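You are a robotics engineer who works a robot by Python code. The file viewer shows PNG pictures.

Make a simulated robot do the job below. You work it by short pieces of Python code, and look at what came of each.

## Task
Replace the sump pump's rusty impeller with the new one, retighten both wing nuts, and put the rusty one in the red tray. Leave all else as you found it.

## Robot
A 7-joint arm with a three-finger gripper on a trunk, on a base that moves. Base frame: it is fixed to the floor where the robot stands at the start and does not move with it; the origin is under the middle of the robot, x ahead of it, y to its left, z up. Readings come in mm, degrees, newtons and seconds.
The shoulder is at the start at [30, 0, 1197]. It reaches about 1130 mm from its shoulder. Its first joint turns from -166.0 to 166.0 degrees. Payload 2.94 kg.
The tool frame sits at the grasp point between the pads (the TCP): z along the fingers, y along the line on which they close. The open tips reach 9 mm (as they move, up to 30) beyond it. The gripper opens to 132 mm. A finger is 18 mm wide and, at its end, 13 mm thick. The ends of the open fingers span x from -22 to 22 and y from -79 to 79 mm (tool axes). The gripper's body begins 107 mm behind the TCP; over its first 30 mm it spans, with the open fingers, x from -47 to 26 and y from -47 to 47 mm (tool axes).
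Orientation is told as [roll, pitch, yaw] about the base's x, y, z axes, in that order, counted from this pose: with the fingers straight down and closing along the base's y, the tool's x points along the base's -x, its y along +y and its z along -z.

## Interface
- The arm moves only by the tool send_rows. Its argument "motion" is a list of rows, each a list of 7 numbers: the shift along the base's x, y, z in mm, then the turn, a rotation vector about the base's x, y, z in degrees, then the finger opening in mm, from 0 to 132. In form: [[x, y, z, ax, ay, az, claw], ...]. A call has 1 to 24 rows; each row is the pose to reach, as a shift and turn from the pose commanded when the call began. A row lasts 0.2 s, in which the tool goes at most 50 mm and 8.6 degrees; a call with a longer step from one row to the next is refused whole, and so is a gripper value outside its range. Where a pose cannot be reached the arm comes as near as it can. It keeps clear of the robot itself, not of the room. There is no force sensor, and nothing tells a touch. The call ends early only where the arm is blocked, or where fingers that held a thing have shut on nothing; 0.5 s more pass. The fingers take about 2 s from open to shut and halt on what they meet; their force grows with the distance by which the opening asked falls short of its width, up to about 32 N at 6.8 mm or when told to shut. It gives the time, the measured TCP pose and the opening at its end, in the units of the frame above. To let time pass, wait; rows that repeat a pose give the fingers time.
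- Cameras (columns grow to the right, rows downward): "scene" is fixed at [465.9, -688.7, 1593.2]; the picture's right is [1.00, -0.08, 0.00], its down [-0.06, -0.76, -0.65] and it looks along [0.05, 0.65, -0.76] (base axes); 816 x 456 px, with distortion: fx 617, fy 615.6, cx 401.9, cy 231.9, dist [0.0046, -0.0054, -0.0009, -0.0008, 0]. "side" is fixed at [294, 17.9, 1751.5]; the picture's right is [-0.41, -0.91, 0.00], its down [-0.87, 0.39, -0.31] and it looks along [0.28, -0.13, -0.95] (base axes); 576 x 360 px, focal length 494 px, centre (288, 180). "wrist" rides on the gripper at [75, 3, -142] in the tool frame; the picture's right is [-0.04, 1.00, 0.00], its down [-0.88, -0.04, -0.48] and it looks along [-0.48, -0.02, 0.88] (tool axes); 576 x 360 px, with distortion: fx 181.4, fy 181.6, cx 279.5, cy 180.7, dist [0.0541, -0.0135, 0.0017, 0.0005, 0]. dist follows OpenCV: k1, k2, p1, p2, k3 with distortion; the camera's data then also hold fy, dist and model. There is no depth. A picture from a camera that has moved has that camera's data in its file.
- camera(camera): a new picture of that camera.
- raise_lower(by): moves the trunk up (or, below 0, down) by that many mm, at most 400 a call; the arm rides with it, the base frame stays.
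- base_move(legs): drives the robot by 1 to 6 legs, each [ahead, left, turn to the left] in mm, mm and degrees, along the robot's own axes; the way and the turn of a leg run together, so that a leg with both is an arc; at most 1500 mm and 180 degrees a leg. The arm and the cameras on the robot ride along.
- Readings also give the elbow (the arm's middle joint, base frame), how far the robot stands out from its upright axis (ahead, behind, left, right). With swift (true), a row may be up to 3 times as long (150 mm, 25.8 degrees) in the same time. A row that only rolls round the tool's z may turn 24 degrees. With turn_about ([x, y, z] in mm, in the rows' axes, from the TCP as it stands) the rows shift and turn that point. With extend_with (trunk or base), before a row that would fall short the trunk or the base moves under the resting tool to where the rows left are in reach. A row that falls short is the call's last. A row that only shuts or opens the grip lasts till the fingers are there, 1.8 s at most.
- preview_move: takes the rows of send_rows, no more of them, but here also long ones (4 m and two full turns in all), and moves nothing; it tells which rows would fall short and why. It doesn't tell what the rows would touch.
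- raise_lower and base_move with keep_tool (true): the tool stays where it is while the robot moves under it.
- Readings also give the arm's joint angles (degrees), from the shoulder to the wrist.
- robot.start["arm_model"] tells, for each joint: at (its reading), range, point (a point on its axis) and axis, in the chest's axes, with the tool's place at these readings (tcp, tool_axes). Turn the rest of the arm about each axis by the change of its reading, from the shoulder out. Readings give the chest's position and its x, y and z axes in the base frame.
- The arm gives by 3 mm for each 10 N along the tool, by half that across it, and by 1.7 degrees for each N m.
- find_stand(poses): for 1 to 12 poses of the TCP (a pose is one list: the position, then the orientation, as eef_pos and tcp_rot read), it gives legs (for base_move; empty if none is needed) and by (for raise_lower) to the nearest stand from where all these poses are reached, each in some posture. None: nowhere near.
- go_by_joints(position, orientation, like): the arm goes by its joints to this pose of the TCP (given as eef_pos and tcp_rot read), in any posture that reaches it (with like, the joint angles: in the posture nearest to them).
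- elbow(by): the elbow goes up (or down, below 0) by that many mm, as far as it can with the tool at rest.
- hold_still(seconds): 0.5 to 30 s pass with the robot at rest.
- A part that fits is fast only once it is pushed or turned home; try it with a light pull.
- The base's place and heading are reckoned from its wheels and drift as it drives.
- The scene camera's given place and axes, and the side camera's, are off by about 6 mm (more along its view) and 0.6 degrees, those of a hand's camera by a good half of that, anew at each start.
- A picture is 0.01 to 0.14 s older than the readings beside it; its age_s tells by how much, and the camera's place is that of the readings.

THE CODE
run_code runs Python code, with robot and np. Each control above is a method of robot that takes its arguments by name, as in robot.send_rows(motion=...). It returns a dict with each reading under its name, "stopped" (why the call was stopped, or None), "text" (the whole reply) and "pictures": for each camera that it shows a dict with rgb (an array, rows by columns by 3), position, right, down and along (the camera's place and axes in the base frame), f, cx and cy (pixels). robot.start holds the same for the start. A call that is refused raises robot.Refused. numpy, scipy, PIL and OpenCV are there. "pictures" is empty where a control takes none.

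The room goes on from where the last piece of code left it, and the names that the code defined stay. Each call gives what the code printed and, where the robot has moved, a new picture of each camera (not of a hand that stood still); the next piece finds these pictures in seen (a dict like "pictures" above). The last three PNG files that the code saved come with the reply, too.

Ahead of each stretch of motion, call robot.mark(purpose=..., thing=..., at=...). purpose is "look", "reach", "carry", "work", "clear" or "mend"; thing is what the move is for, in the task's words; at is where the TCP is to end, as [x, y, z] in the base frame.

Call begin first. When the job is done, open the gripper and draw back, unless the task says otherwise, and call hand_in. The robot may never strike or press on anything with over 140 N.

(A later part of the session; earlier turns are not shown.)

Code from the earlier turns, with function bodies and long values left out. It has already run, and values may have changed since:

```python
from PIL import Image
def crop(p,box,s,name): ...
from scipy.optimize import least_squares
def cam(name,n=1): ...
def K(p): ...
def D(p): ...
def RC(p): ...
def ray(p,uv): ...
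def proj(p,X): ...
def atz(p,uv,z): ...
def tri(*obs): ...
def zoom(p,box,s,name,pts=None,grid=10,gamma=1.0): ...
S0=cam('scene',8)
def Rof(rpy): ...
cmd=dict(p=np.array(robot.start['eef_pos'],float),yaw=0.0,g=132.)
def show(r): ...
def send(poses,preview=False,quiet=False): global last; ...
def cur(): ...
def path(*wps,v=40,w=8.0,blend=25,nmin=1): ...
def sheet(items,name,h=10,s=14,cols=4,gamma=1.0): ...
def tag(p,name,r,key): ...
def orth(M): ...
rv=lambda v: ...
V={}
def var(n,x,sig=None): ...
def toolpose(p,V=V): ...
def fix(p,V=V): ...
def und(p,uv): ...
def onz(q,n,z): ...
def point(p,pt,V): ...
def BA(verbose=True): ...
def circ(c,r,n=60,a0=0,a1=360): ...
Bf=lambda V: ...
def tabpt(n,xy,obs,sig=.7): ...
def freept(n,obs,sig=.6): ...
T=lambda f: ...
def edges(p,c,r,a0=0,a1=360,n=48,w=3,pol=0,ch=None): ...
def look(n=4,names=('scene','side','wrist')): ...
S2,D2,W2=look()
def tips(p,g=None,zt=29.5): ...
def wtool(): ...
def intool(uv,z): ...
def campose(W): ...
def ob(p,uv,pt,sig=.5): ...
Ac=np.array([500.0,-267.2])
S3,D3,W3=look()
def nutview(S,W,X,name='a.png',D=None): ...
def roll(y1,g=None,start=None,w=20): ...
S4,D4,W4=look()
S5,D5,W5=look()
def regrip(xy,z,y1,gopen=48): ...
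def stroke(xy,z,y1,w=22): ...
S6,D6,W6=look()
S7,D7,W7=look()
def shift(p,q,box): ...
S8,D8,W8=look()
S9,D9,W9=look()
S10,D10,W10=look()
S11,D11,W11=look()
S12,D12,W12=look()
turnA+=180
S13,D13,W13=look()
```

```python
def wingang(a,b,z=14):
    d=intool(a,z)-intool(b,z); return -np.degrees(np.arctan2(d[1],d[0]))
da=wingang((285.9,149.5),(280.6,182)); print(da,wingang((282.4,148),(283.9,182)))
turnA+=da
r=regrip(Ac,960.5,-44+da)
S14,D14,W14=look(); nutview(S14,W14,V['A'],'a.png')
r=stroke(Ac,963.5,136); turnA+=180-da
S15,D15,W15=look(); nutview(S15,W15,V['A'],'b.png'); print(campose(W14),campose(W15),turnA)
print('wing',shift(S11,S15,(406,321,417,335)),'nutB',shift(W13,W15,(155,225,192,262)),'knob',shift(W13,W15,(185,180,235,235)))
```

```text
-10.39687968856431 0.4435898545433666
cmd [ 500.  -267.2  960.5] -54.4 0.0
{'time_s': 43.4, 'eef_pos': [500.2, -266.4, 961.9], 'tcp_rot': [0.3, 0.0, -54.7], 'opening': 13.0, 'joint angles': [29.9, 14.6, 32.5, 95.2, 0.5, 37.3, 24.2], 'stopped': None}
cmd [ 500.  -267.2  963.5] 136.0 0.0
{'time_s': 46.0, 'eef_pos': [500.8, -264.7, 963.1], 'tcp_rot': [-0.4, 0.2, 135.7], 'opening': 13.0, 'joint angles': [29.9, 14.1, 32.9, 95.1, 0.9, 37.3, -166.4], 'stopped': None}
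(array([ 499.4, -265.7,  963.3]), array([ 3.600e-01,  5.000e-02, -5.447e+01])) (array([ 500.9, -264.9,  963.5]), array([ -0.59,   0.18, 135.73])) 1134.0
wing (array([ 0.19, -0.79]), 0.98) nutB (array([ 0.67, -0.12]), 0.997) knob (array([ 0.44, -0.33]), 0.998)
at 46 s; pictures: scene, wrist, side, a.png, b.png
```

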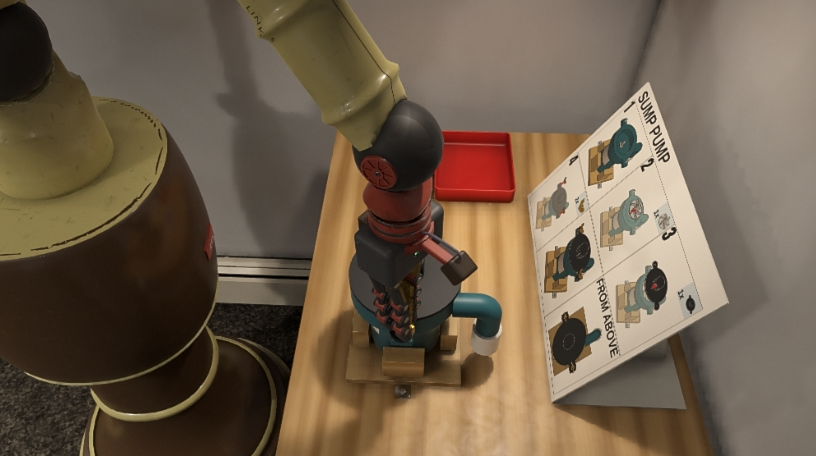

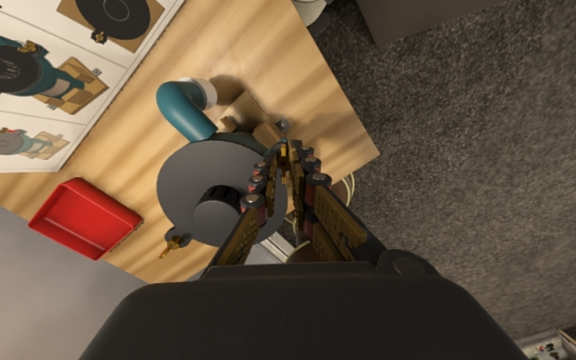

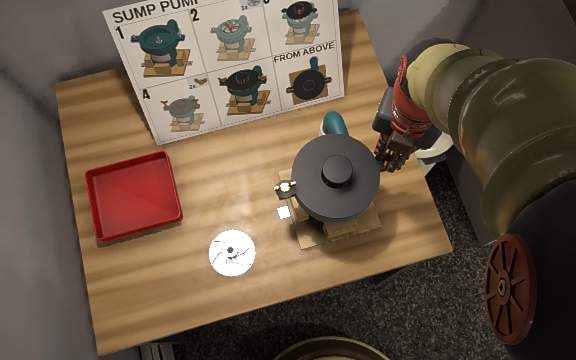

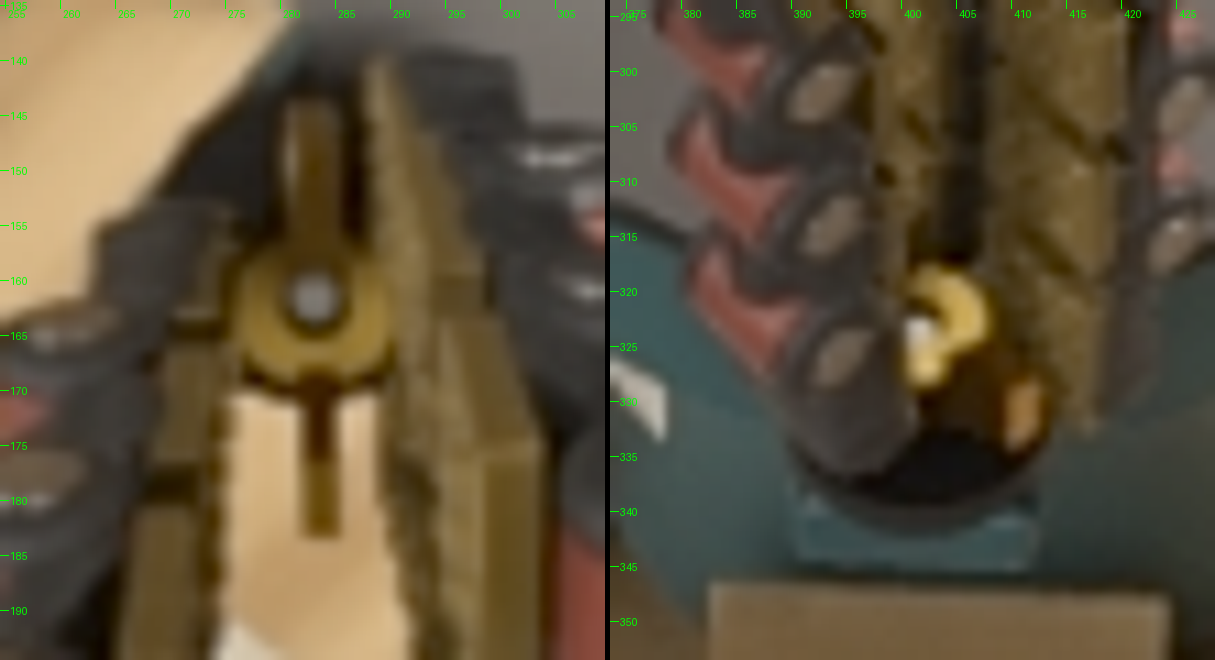

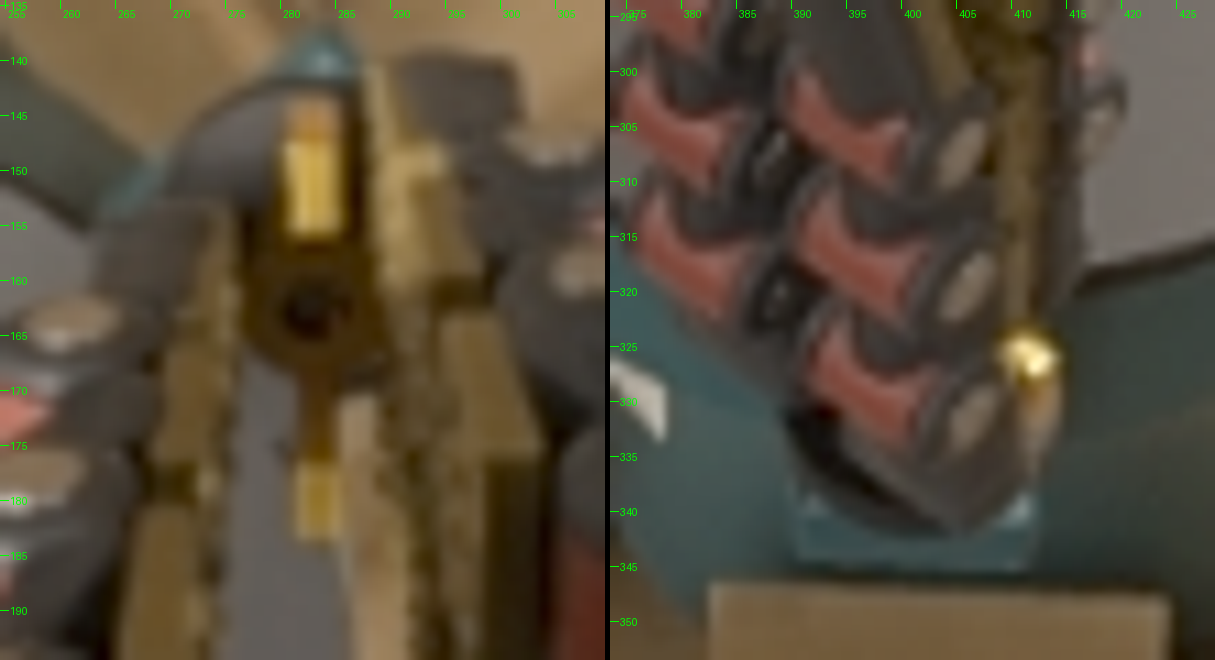

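```python
def relpose(a,b,Xs,h=12):
    qa=fix(a); ua=proj(qa,Xs); ub=[]; keep=[]
    for i,(u,v) in enumerate(ua):
        try:
            box=(int(u)-h,int(v)-h,int(u)+h,int(v)+h); s,cc=shift(a,b,box)
            if cc>.95: ub.append(ua[i]+s); keep.append(i)
        except Exception as e: pass
    X=np.array(Xs)[keep]; ub=np.array(ub)
    def f(e):
        p=dict(a); tp,tR=toolpose(a); p['key']=-1; piv=tp+tR@[0,0,25]; p['tR']=rv(e[3:])@tR; p['tp']=piv+e[:3]-p['tR']@[0,0,25]
        return (proj(fix(p),X)-ub).ravel()
    s=least_squares(f,np.zeros(6),loss='soft_l1',f_scale=.1); return s.x.round(2),len(keep),np.abs(s.fun).mean().round(2)
q=fix(W5)
XA=[Bf(V),np.r_[V['c2'],V['ztab']],V['s2'],atz(q,(212,194),940),atz(q,(232,198),940),atz(q,(210,136),915),atz(q,(205,85),840),atz(q,(75,180),790),atz(q,(136,218),780),atz(q,(92,256),790),atz(q,(27,221),790),atz(q,(98,35),800),atz(q,(283,124),762),atz(q,(160,88),905),atz(q,(227,123),790)]
for w in (W7,W9,W11,W13,W15): print(w['cmd'][2],w['tp'][2],relpose(W5,w,XA))
```

```text
962.5 962.0 (array([ 0.26, -0.2 ,  1.16, -0.13, -0.13,  0.19]), 15, np.float64(0.08))
963.5 962.1 (array([ 0.37, -0.41,  1.21,  0.01, -0.01,  0.36]), 15, np.float64(0.07))
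963.5 961.9 (array([ 0.2 , -0.18,  1.  ,  0.22, -0.06, -0.4 ]), 15, np.float64(0.11))
965.0 963.6 (array([ 0.34, -0.35,  2.21,  0.11, -0.27, -0.24]), 15, np.float64(0.08))
963.5 963.1 (array([ 0.13, -0.17,  3.01,  0.05, -0.2 , -0.49]), 15, np.float64(0.14))
at 46 s; pictures: none, as the robot has not moved
```

```python
r=send([(*Ac,966.5,136,0)])
S16,D16,W16=look(); nutview(S16,W16,V['A'],'b.png'); print(relpose(W5,W16,XA),'wing',shift(S15,S16,(406,319,417,335)),'in hand',shift(W15,W16,(277,142,289,186)))
```

```text
cmd [ 500.  -267.2  966.5] 136.0 0.0
{'time_s': 46.3, 'eef_pos': [500.8, -264.7, 963.1], 'tcp_rot': [-0.5, 0.1, 135.8], 'opening': 13.0, 'joint angles': [29.9, 13.9, 33.0, 95.2, 1.0, 37.3, -166.5], 'stopped': None}
(array([ 0.14, -0.08,  3.03,  0.25, -0.18,  0.13]), 15, np.float64(0.11)) wing (array([0.24, 0.02]), 0.992) in hand (array([-0.12,  0.01]), 0.993)
at 46 s; pictures: scene, wrist, side, b.png
```

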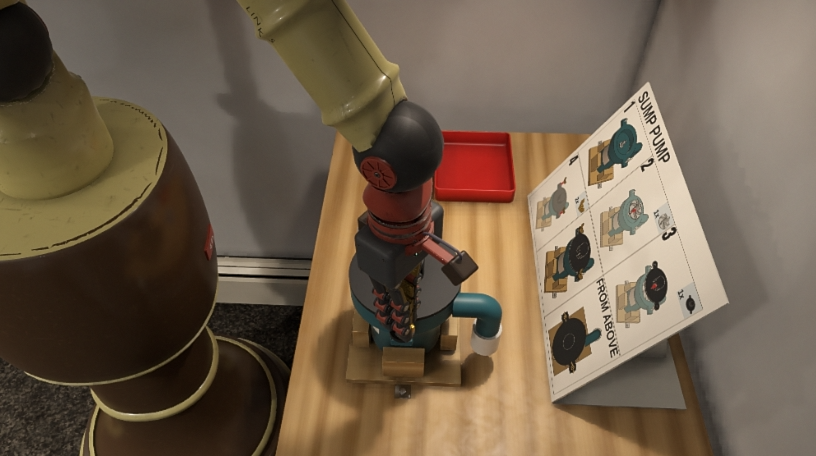

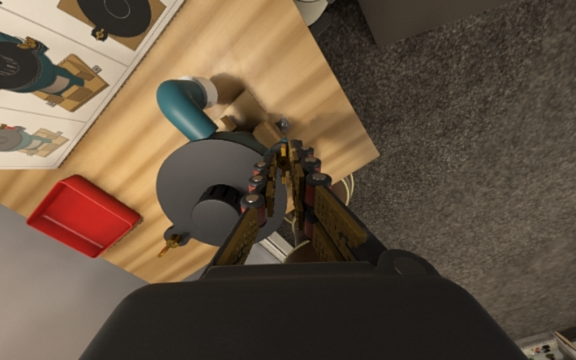

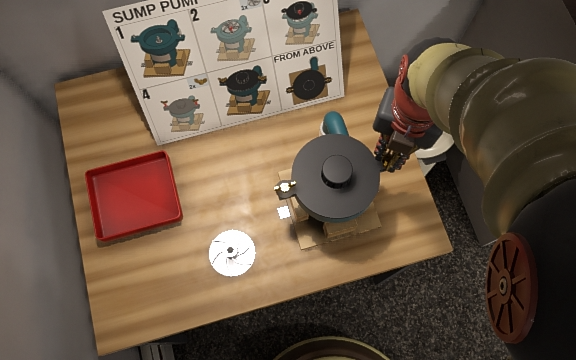

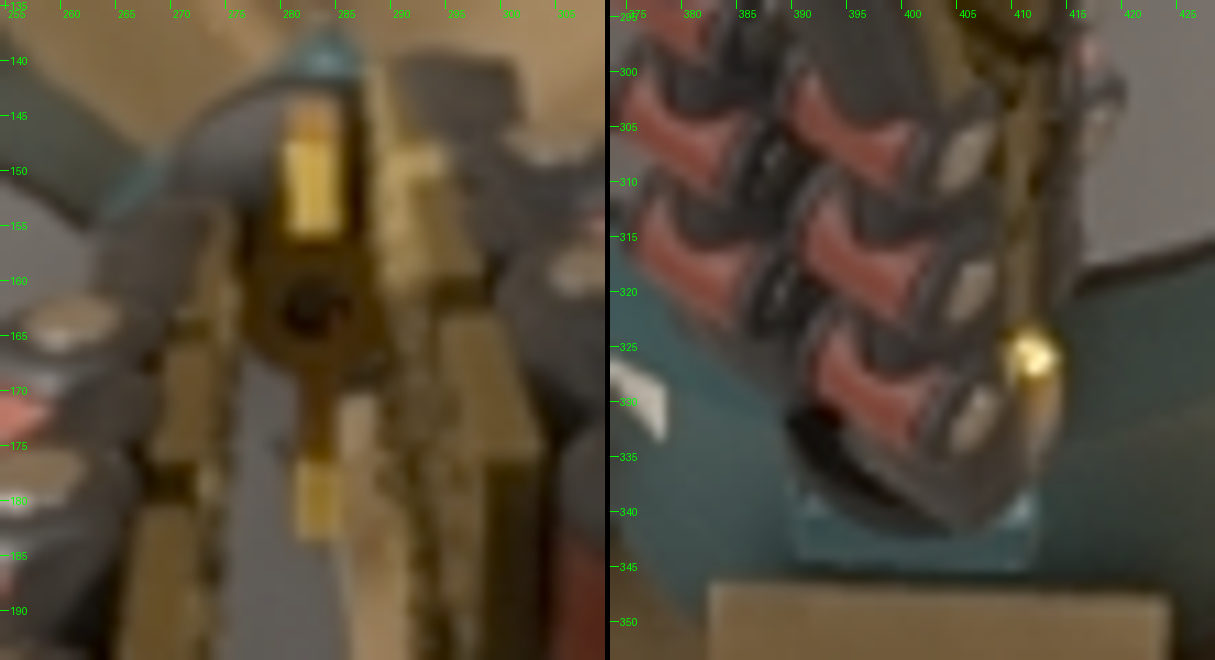

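```python
import time; time.sleep(1.0)
S16,D16,W16=look(); print(relpose(W5,W16,XA),campose(W16))
```

```text
(array([ 0.15, -0.08,  3.  ,  0.25, -0.18,  0.13]), 15, np.float64(0.11)) (array([ 500.9, -264.8,  963.5]), array([ -0.58,   0.14, 135.75]))
at 46 s; pictures: none, as the robot has not moved
```

```python
def wingauto(W):
    a,_=shift(W5,W,(279,144,288,157)); b,_=shift(W5,W,(278,174,288,186))
    return wingang((283.4+a[0],150+a[1]),(283.4+b[0],181+b[1]))
print([round(wingauto(w),1) for w in (W5,W7,W9,W11,W15)])
gz=961.0
for i in range(3):
    r=regrip(Ac,gz,-44)
    if r['stopped'] or not 11<r['opening']<16: break
    Sg,Dg,Wg=look(2)
    r=stroke(Ac,gz+3.5,136); turnA+=180
    Sx,Dx,Wx=look(3); e=relpose(W5,Wx,XA)[0]; ex=e[2]-(gz-958.5); print('turn',turnA,'extra rise',round(ex,2),'wing',round(wingauto(Wx),1)); gz+=.5
    if ex>1.7 or r['stopped'] or abs(wingauto(Wx))>6: break
nutview(Sg,Wg,V['A'],'a.png'); nutview(Sx,Wx,V['A'],'b.png')
```

```text
[np.float64(-1.9), np.float64(-1.7), np.float64(-2.8), np.float64(-3.3), np.float64(-0.8)]
cmd [ 500.  -267.2  961. ] -44.0 0.0
{'time_s': 51.1, 'eef_pos': [499.8, -266.0, 963.9], 'tcp_rot': [0.1, 0.3, -44.0], 'opening': 13.0, 'joint angles': [29.8, 14.4, 33.1, 94.5, 0.3, 38.1, 14.0], 'stopped': None}
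cmd [ 500.  -267.2  964.5] 136.0 0.0
{'time_s': 53.6, 'eef_pos': [501.2, -265.5, 963.5], 'tcp_rot': [-0.3, 0.5, 135.8], 'opening': 13.0, 'joint angles': [29.7, 14.5, 31.9, 96.0, 0.4, 36.7, -165.8], 'stopped': None}
turn 1314.0 extra rise 1.17 wing -1.9
cmd [ 500.  -267.2  961.5] -44.0 0.0
{'time_s': 58.3, 'eef_pos': [499.5, -265.3, 964.5], 'tcp_rot': [-0.1, 0.1, -43.8], 'opening': 13.7, 'joint angles': [29.7, 14.8, 32.0, 95.3, 0.1, 37.7, 14.0], 'stopped': None}
cmd [ 500.  -267.2  965. ] 136.0 0.0
{'time_s': 60.7, 'eef_pos': [501.0, -266.1, 968.9], 'tcp_rot': [-0.1, 0.2, 136.1], 'opening': 13.1, 'joint angles': [29.7, 14.2, 32.2, 95.2, 0.1, 37.8, -165.9], 'stopped': None}
turn 1494.0 extra rise 4.95 wing -3.6
at 61 s; pictures: scene, wrist, side, a.png, b.png
```

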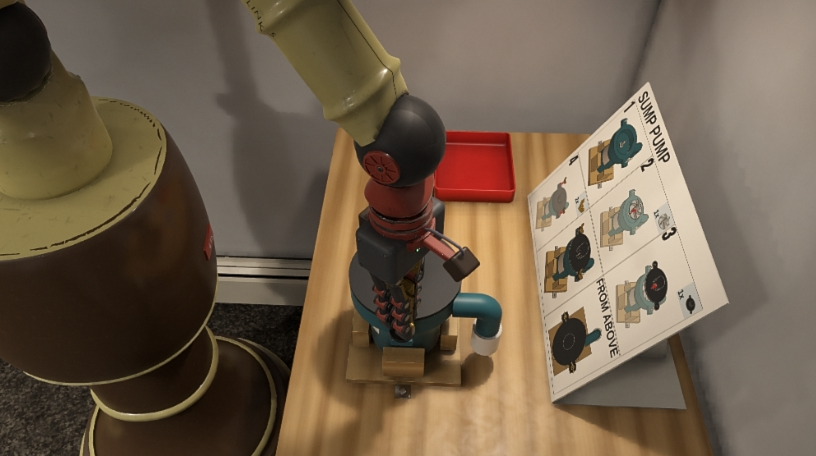

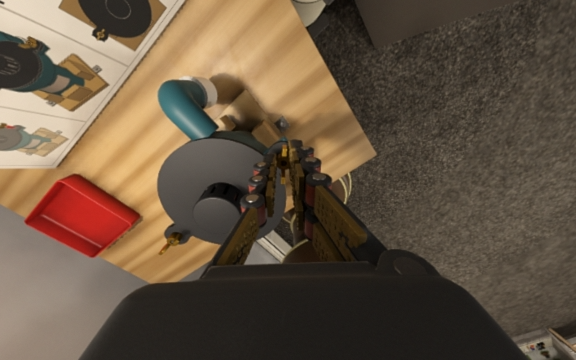

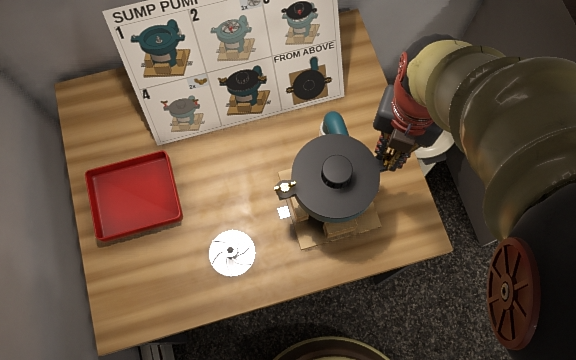

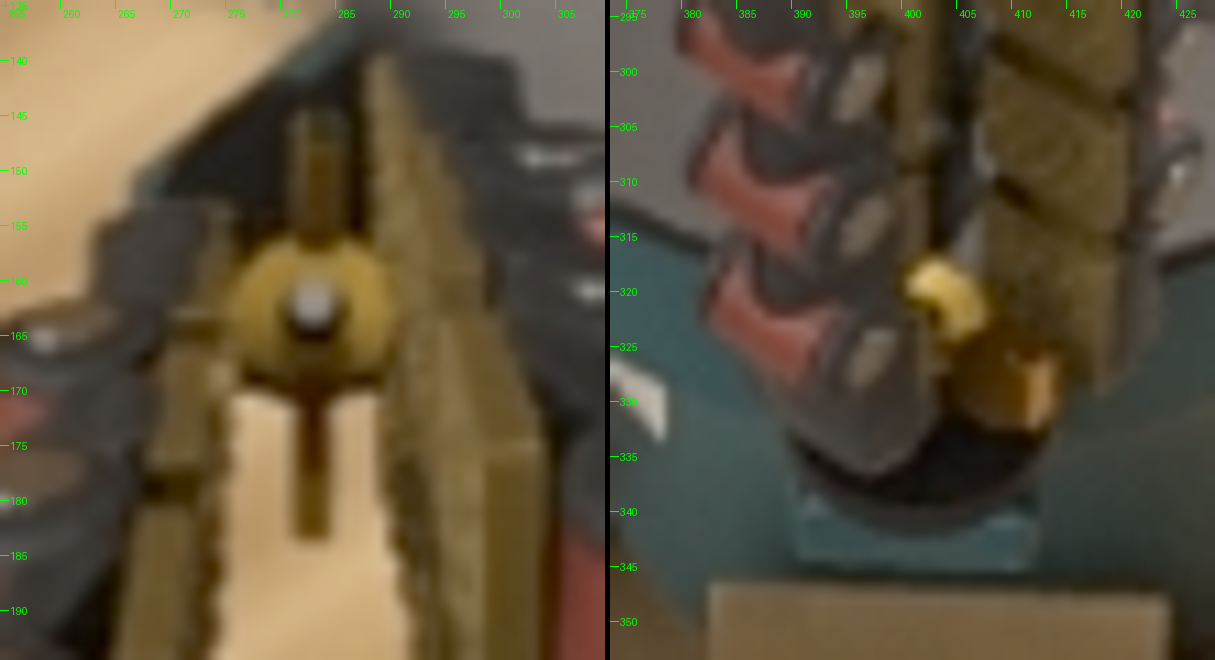

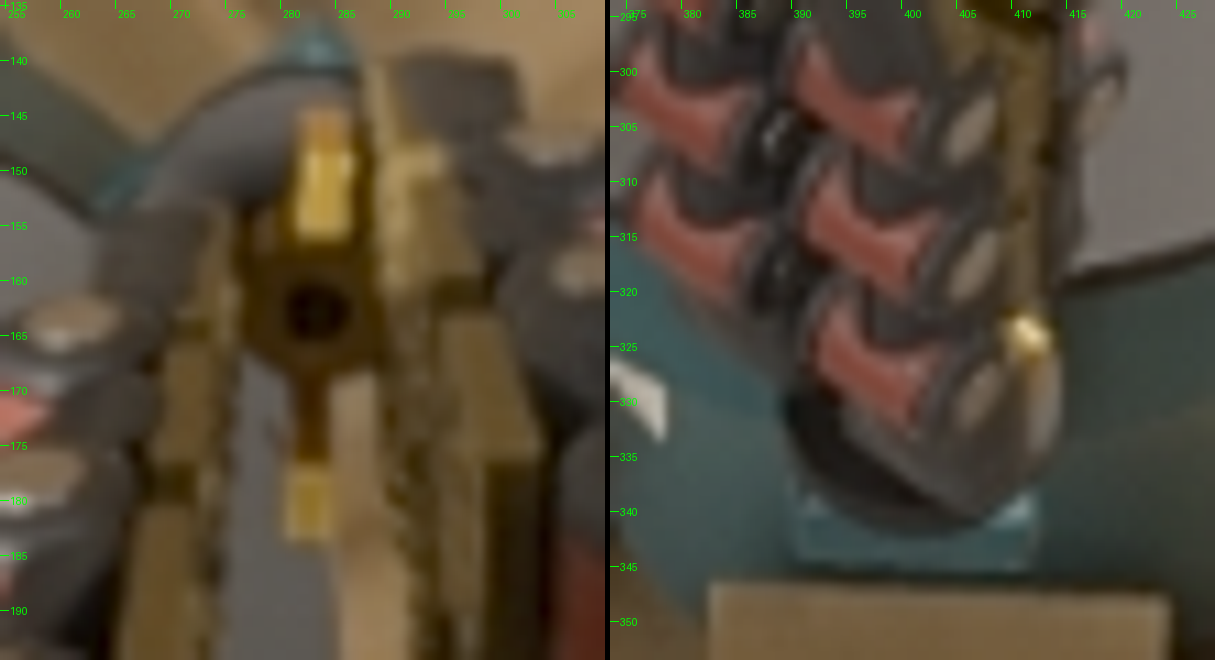

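```python
WAfree=Wx; SAfree=Sx
PT={'c2':lambda V:np.r_[V['c2'],V['ztab']],'c3':lambda V:np.r_[V['c3'],V['ztab']],'c1':lambda V:np.r_[V['c1'],V['ztab']],'s1':'s1','s2':'s2','b1':'b1','B':Bf}
items=[]
for nm,W in [('W4',W4),('W5',W5),('W6',W6)]:
    for n,pt in PT.items():
        X=point(W,pt,V); q=fix(W); uv=proj(q,X)[0]
        if (X-q['position'])@q['along']>0 and 3<uv[0]<572 and 3<uv[1]<265: items.append((W,uv)); print(len(items),nm,n,uv.round(1))
sheet(items,'a.png',gamma=.7)
Image.fromarray(W6['rgb']).resize((1152,720)).save('b.png')
```

```text
1 W4 c2 [395.4  34.1]
2 W4 s1 [161.8 121.8]
3 W4 b1 [329.5 126.6]
4 W5 c2 [380.8 156.6]
5 W5 c3 [308.  259.8]
6 W5 s2 [ 52.  167.6]
7 W5 b1 [305.1 163.5]
8 W5 B [169.1 245.6]
9 W6 c2 [162.   87.9]
10 W6 s1 [334.7 204.5]
11 W6 b1 [251.6  82. ]
12 W6 B [498.9   4.6]
at 61 s; pictures: a.png, b.png
```

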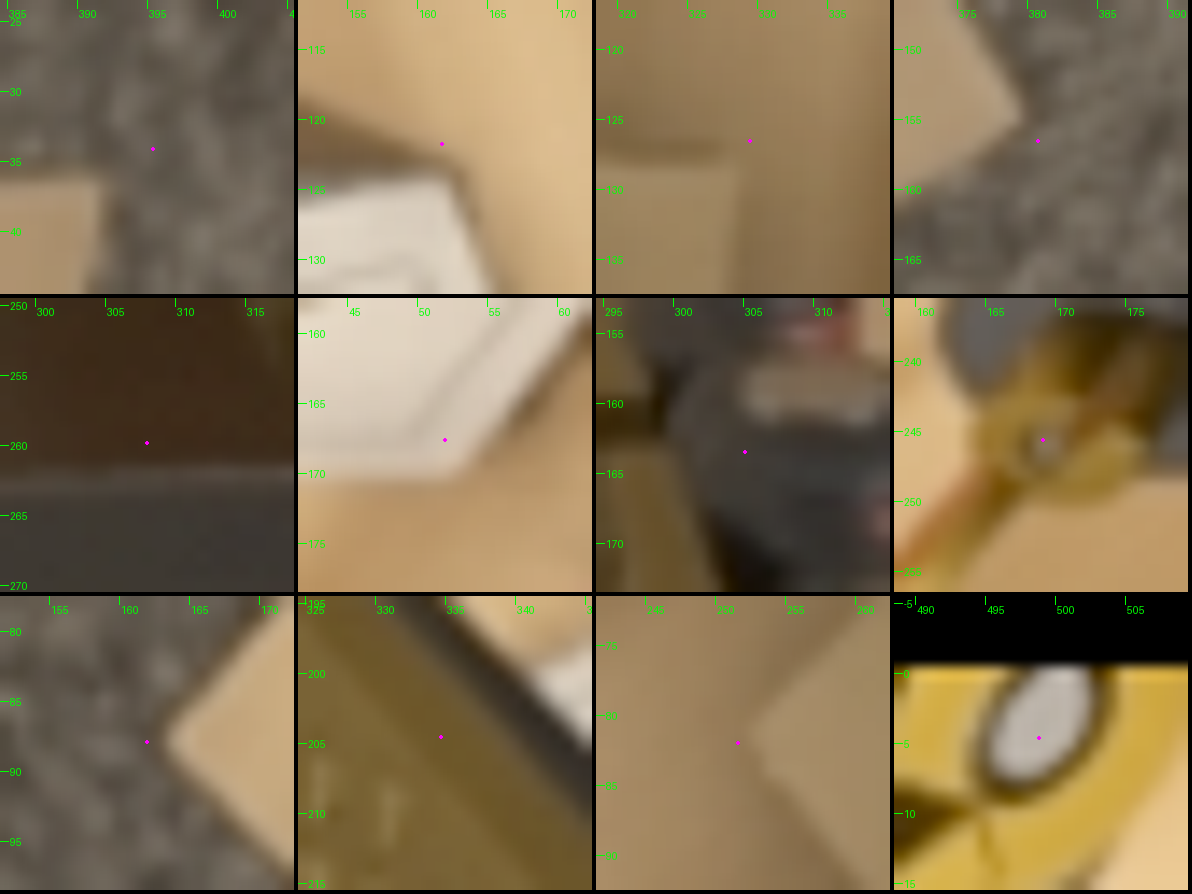

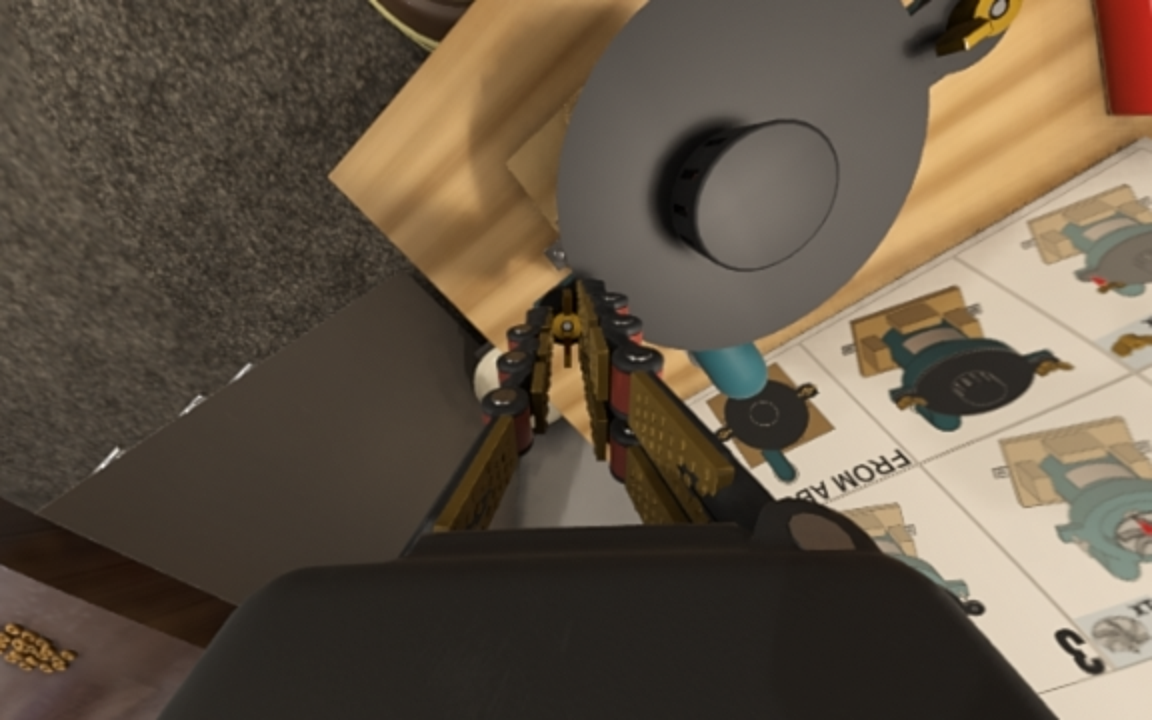

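```python
ob(W4,(391.9,36.0),PT['c2']); ob(W4,(162.3,123.7),'s1'); ob(W4,(328.8,128.1),'b1'); ob(W4,(283.05,162.6),'A',.3)
ob(W5,(379.9,155.1),PT['c2']); ob(W5,(53,170.5),'s2',.7); ob(W5,(169.1,245.9),Bf,.3); ob(W5,(283.1,162.5),'A',.3)
ob(W6,(163.2,87.7),PT['c2']); ob(W6,(252.3,81.7),'b1'); ob(W6,(499,3.3),Bf,.7); ob(W6,(283.1,162.7),'A',.3)
ob(W3,(283.3,162.4),'A',.3)
BA(2)
print(proj(fix(S0),[[420,-315,755],[620,-10,755],[508,220,755]]))
```

```text
scene [ 2.33 -0.45 -4.9  -0.65  0.04 -0.43] +- [2.01 2.18 3.67 0.14 0.15 0.18]
side [ 0.87  0.81  1.75  0.2  -0.11  0.03] +- [2.41 2.27 3.84 0.14 0.15 0.17]
wrist [-3.81  5.05 -1.52  0.04 -0.2  -0.08] +- [0.39 0.66 1.32 0.11 0.1  0.16]
A [ 500.14 -265.88  936.26] +- [0.29 0.31 1.22]
B [525.45 -81.19] +- [0.7  0.97]
bore [491.21  50.54 795.23] +- [1.12 1.66 2.1 ]
zt [29.37] +- [0.98]
ztab [755.05] +- [2.22]
fw [8.8] +- [0.26]
('t', 0) [ 0.33  0.04  0.15 -0.03 -0.06  0.04] +- [0.57 0.52 0.57 0.1  0.1  0.1 ]
('t', 1) [ 0.21  0.64 -0.2   0.04 -0.02  0.05] +- [0.35 0.39 0.5  0.11 0.1  0.1 ]
c1 [413.02 357.29] +- [2.06 3.23]
c2 [ 314.31 -359.73] +- [1.09 0.88]
c3 [ 913.15 -442.31] +- [2.5  1.93]
s1 [ 711.99 -307.2   764.23] +- [1.32 0.88 2.32]
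s2 [768.62 110.36 764.71] +- [2.23 2.42 2.74]
s3 [ 918.34   89.59 1026.66] +- [2.78 2.33 2.34]
b1 [ 417.14 -246.76  769.75] +- [0.68 0.67 2.27]
('t', 2) [-0.21 -0.32 -0.35  0.01 -0.05  0.03] +- [0.35 0.37 0.5  0.11 0.1  0.1 ]
('t', 4) [-0.93 -0.64  0.12 -0.05  0.03 -0.05] +- [0.45 0.47 0.53 0.11 0.1  0.11]
('t', 5) [-0.04  0.35  0.13  0.    0.02 -0.15] +- [0.42 0.43 0.49 0.11 0.11 0.11]
('t', 6) [ 0.37 -0.55  0.33 -0.01 -0.01  0.03] +- [0.39 0.41 0.49 0.11 0.11 0.1 ]
('t', 3) [ 0.08  0.49 -0.19  0.01 -0.    0.  ] +- [0.37 0.44 0.59 0.12 0.12 0.12]
res side 1 [376.2 143.5]  [-1.   0.3]
cost 24.3 178 89
[[348.95901456 427.01933835]
 [457.46256572 252.71823162]
 [385.37800149 168.30933429]]
at 61 s; pictures: none, as the robot has not moved
```

```python
PA=np.array([420.,-315.])
robot.mark(purpose='carry',thing='near wing nut',at=[420,-315,789])
rows=[(*Ac,973,136,0)]
def path_from(start,*wps,**k):
    sv=dict(cmd); cmd['p']=np.array(start[:3],float); cmd['yaw']=start[3]; cmd['g']=start[4]
    try: return path(*wps,**k)
    finally: cmd.update(sv)
rows+=path_from(rows[-1],(*Ac,1005,136,0),(*PA,995,124,0),(*PA,800,124,0),v=35,blend=30)+[(*PA,791,124,0)]
print(len(rows)); send(rows,preview=True)
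r=send(rows)
S17,D17,W17=look()
zoom(S17,(300,300,440,456),6,'a.png',gamma=.7)
items=[(W17,proj(fix(W17),point(W17,PT[n],V))[0]) for n in ('c2','b1','s1')]; print([u for _,u in items]); sheet(items+[(S17,(401.5,323.8)),(D17,(386.4,158.1))],'b.png',gamma=.7)
```

```text
12
every row is in reach
cmd [ 420. -315.  791.] 124.0 0.0
{'time_s': 63.5, 'eef_pos': [419.9, -313.7, 794.1], 'tcp_rot': [0.2, -0.2, 124.1], 'opening': 13.1, 'joint angles': [38.8, 26.4, 41.9, 92.5, -0.1, 19.2, -162.9], 'stopped': None}
[array([383.91866025, 170.1457567 ]), array([254.05491988, 208.74224809]), array([-34.49647219,  -6.73070885])]
at 63 s; pictures: scene, wrist, side, a.png, b.png
```

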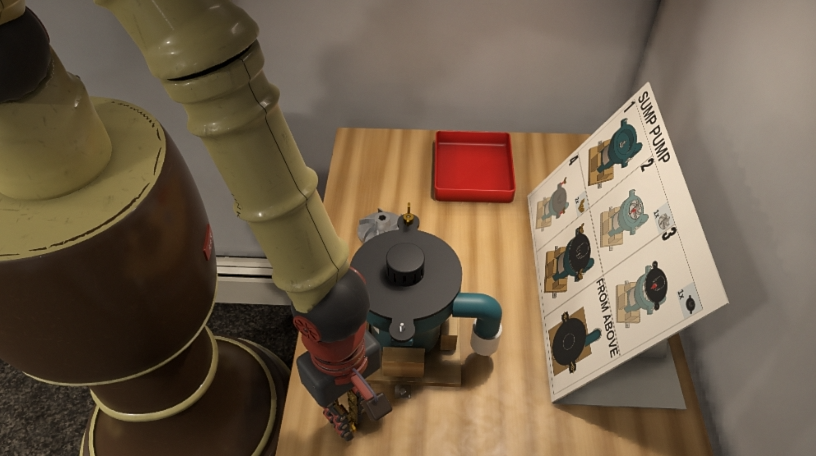

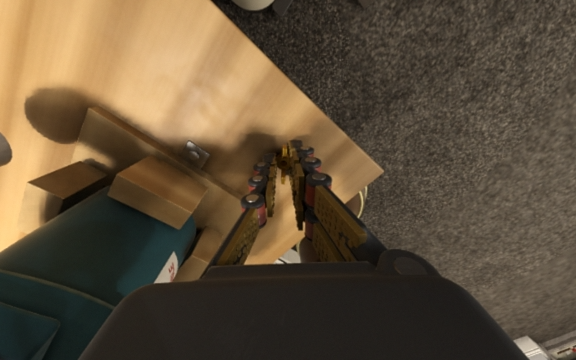

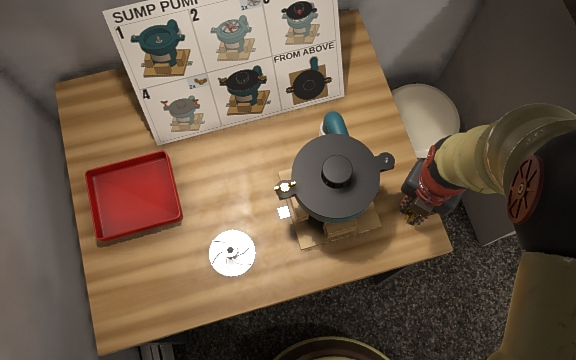

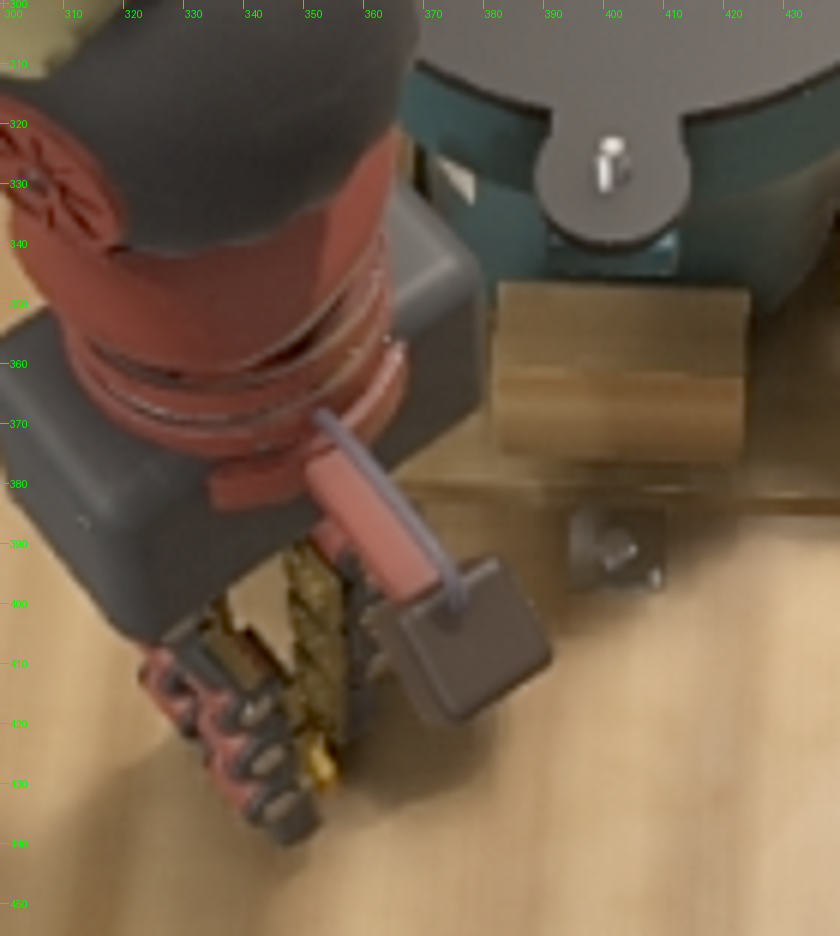

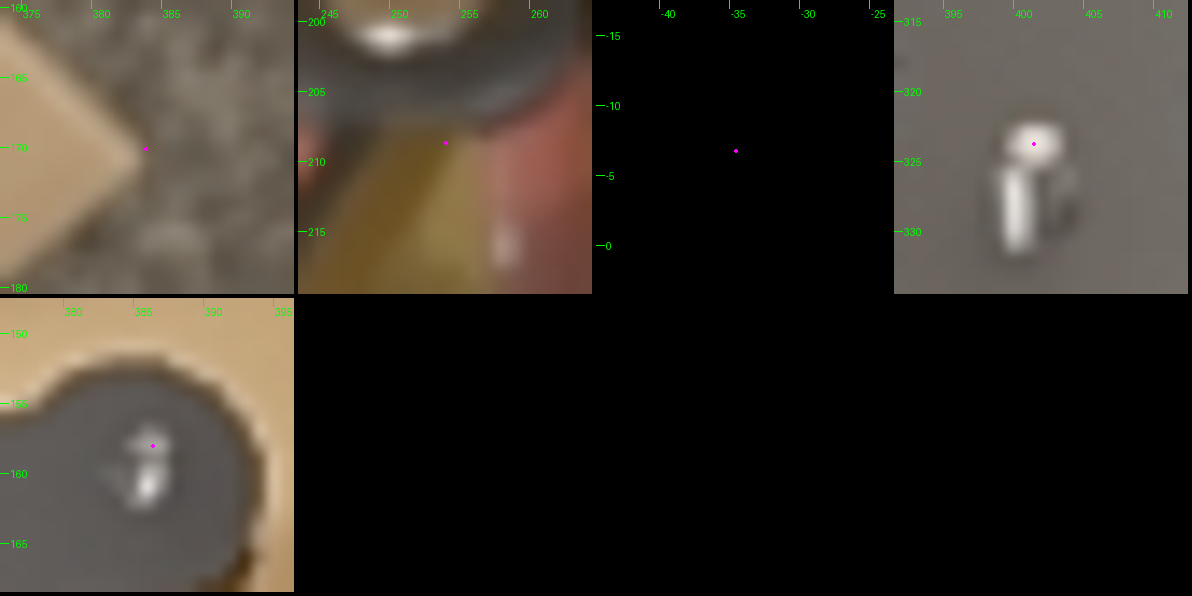

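```python
ob(W17,(383.9,170.8),PT['c2']); BA(0); print(V['ztab'],V[('t',W17['key'])],campose(W17))
dz=V['ztab'][0]+34.5-(W17['tp'][2]+V[('t',W17['key'])][2]); print(dz)
zA=791+dz-1.0
r=send([(*PA,791+dz*.7,124,0),(*PA,zA,124,0)])
S18,D18,W18=look()
q=fix(W17); XT=[atz(q,(380,171),755),atz(q,(195,153),758),atz(q,(89,109),770),atz(q,(152,156),805),atz(q,(116,175),805),atz(q,(207,191),805),atz(q,(182,228),805),atz(q,(80,162),805),atz(q,(30,182),805)]
print(zA-791,relpose(W17,W18,XT),shift(W17,W18,(277,142,289,186)))
```

```text
cost 24.5 186 95
[755.6775986] [ 0.07121468 -0.12653809 -0.06603007 -0.00127075 -0.00676329  0.01154699] (array([ 419.4, -312. ,  794.8]), array([ 1.1000e-01, -1.9000e-01,  1.2409e+02]))
-3.8563713248419162
cmd [ 420.  -315.   786.1] 124.0 0.0
{'time_s': 64.0, 'eef_pos': [419.9, -313.8, 794.1], 'tcp_rot': [0.1, -0.2, 124.1], 'opening': 13.1, 'joint angles': [38.9, 26.6, 41.8, 92.3, 0.3, 19.4, -163.3], 'stopped': None}
-4.856371324841916 (array([ 0.03, -0.19, -0.1 ,  0.1 , -0.16, -0.05]), 9, np.float64(0.04)) (array([-0.06,  0.06]), 0.998)
at 64 s; pictures: scene, wrist, side
```

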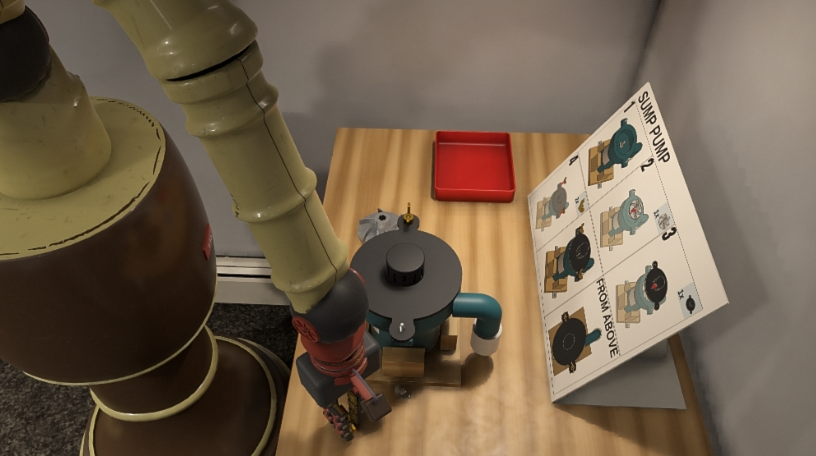

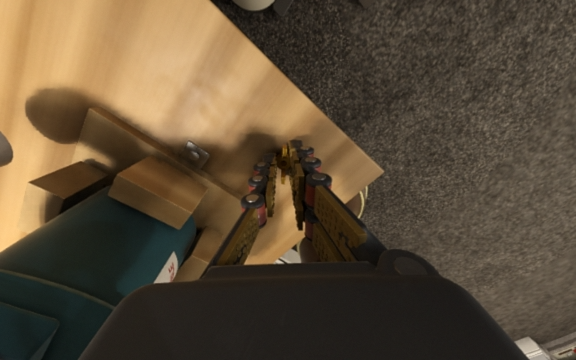

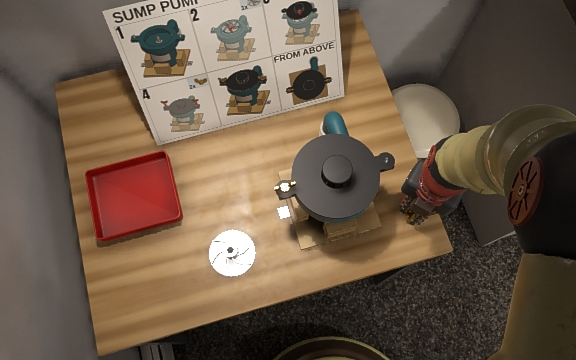

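```python
robot.mark(purpose='clear',thing='near wing nut',at=[420,-314,800])
r=send([(*PA,790,124,0),(*PA,790,124,32)])
S19,D19,W19=look(); nutview(S19,W19,[*PA,770],'a.png')
Bc=V['B']-np.array([0,1.3])
robot.mark(purpose='reach',thing='far wing nut',at=[525.5,-81.2,960])
rows=[(*PA,805,124,32),(*PA,835,122,32)]
rows+=path_from(rows[-1],(*PA,1020,60,32),(*Bc,1020,-46,32),(*Bc,995,-54,46),v=45,w=8.5,blend=50)
print(len(rows)); print(np.array(rows).round()); send(rows,preview=True)
```

```text
cmd [ 420. -315.  790.] 124.0 32.0
{'time_s': 65.2, 'eef_pos': [419.5, -313.5, 792.1], 'tcp_rot': [0.1, -0.3, 124.1], 'opening': 31.8, 'joint angles': [39.0, 26.6, 42.0, 92.5, 0.2, 19.1, -163.3], 'stopped': None}
24
[[ 420. -315.  805.  124.   32.]
 [ 420. -315.  835.  122.   32.]
 [ 420. -315.  848.  118.   32.]
 [ 420. -315.  873.  109.   32.]
 [ 420. -315.  898.  101.   32.]
 [ 420. -315.  923.   93.   32.]
 [ 420. -315.  948.   84.   32.]
 [ 420. -315.  972.   76.   32.]
 [ 421. -312.  993.   68.   32.]
 [ 425. -304. 1007.   59.   32.]
 [ 431. -292. 1016.   51.   32.]
 [ 438. -276. 1020.   42.   32.]
 [ 446. -258. 1020.   34.   32.]
 [ 454. -240. 1020.   26.   32.]
 [ 463. -221. 1020.   17.   32.]
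 [ 471. -203. 1020.    9.   32.]
 [ 479. -184. 1020.    0.   32.]
 [ 488. -166. 1020.   -8.   32.]
 [ 496. -148. 1020.  -16.   32.]
 [ 504. -129. 1020.  -25.   32.]
 [ 512. -111. 1019.  -33.   32.]
 [ 520.  -95. 1017.  -41.   34.]
 [ 525.  -83. 1008.  -50.   39.]
 [ 525.  -83.  995.  -54.   46.]]
every row is in reach
at 65 s; pictures: scene, wrist, side, a.png
```

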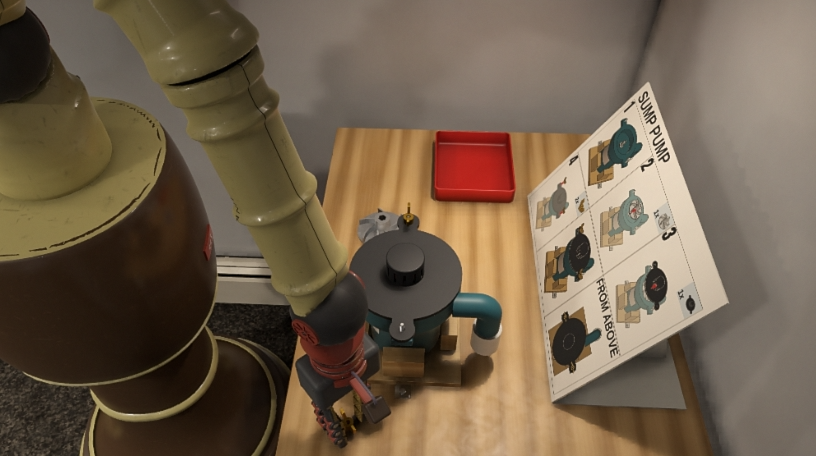

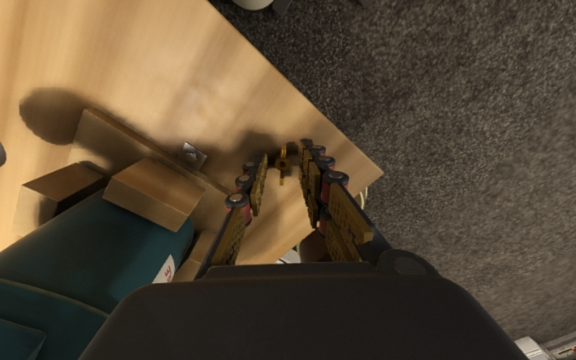

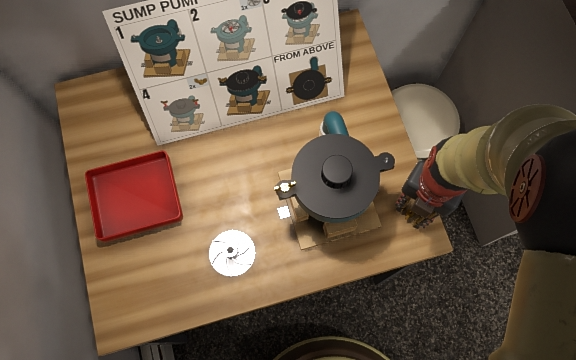

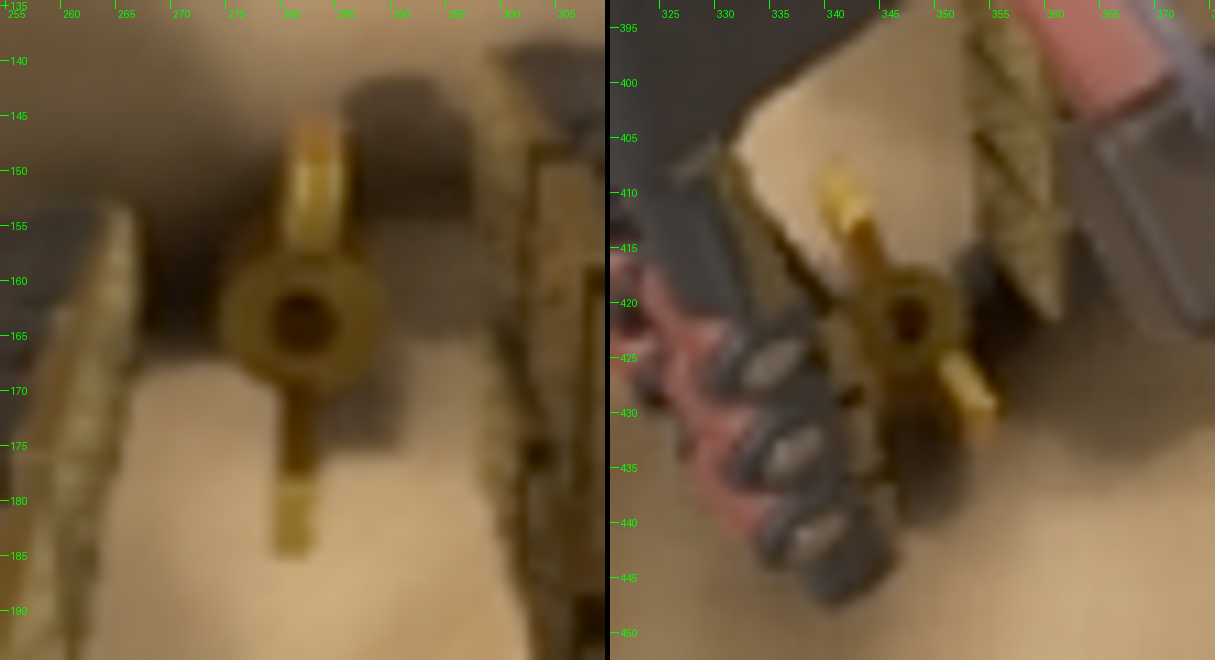

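```python
r=send(rows)
S20,D20,W20=look()
pts=np.r_[circ(Bf(V),8,16),[Bf(V),V['A']],tips(W20)]
zoom(W20,(240,110,325,195),12,'a.png',pts=proj(fix(W20),pts),grid=5,gamma=.7); print(campose(W20),proj(fix(W20),[Bf(V),V['A']]))
sheet([(S20,(347.5,421.5)),(D20,proj(fix(D20),[*PA,770])[0]),(W20,proj(fix(W20),V['A'])[0]),(W20,proj(fix(W20),V['bore'])[0])],'b.png',gamma=.7)
```

```text
cmd [525.5 -82.5 995. ] -54.0 46.0
{'time_s': 71.6, 'eef_pos': [525.5, -81.5, 996.4], 'tcp_rot': [-0.3, 0.0, -53.7], 'opening': 45.8, 'joint angles': [9.3, 7.5, 32.8, 100.7, -0.3, 38.9, 44.6], 'stopped': None}
(array([525.7, -80.6, 996.7]), array([-3.600e-01,  5.000e-02, -5.377e+01])) [[282.29801573 150.62721782]
 [201.19771308 237.1122435 ]]
at 72 s; pictures: scene, wrist, side, a.png, b.png
```

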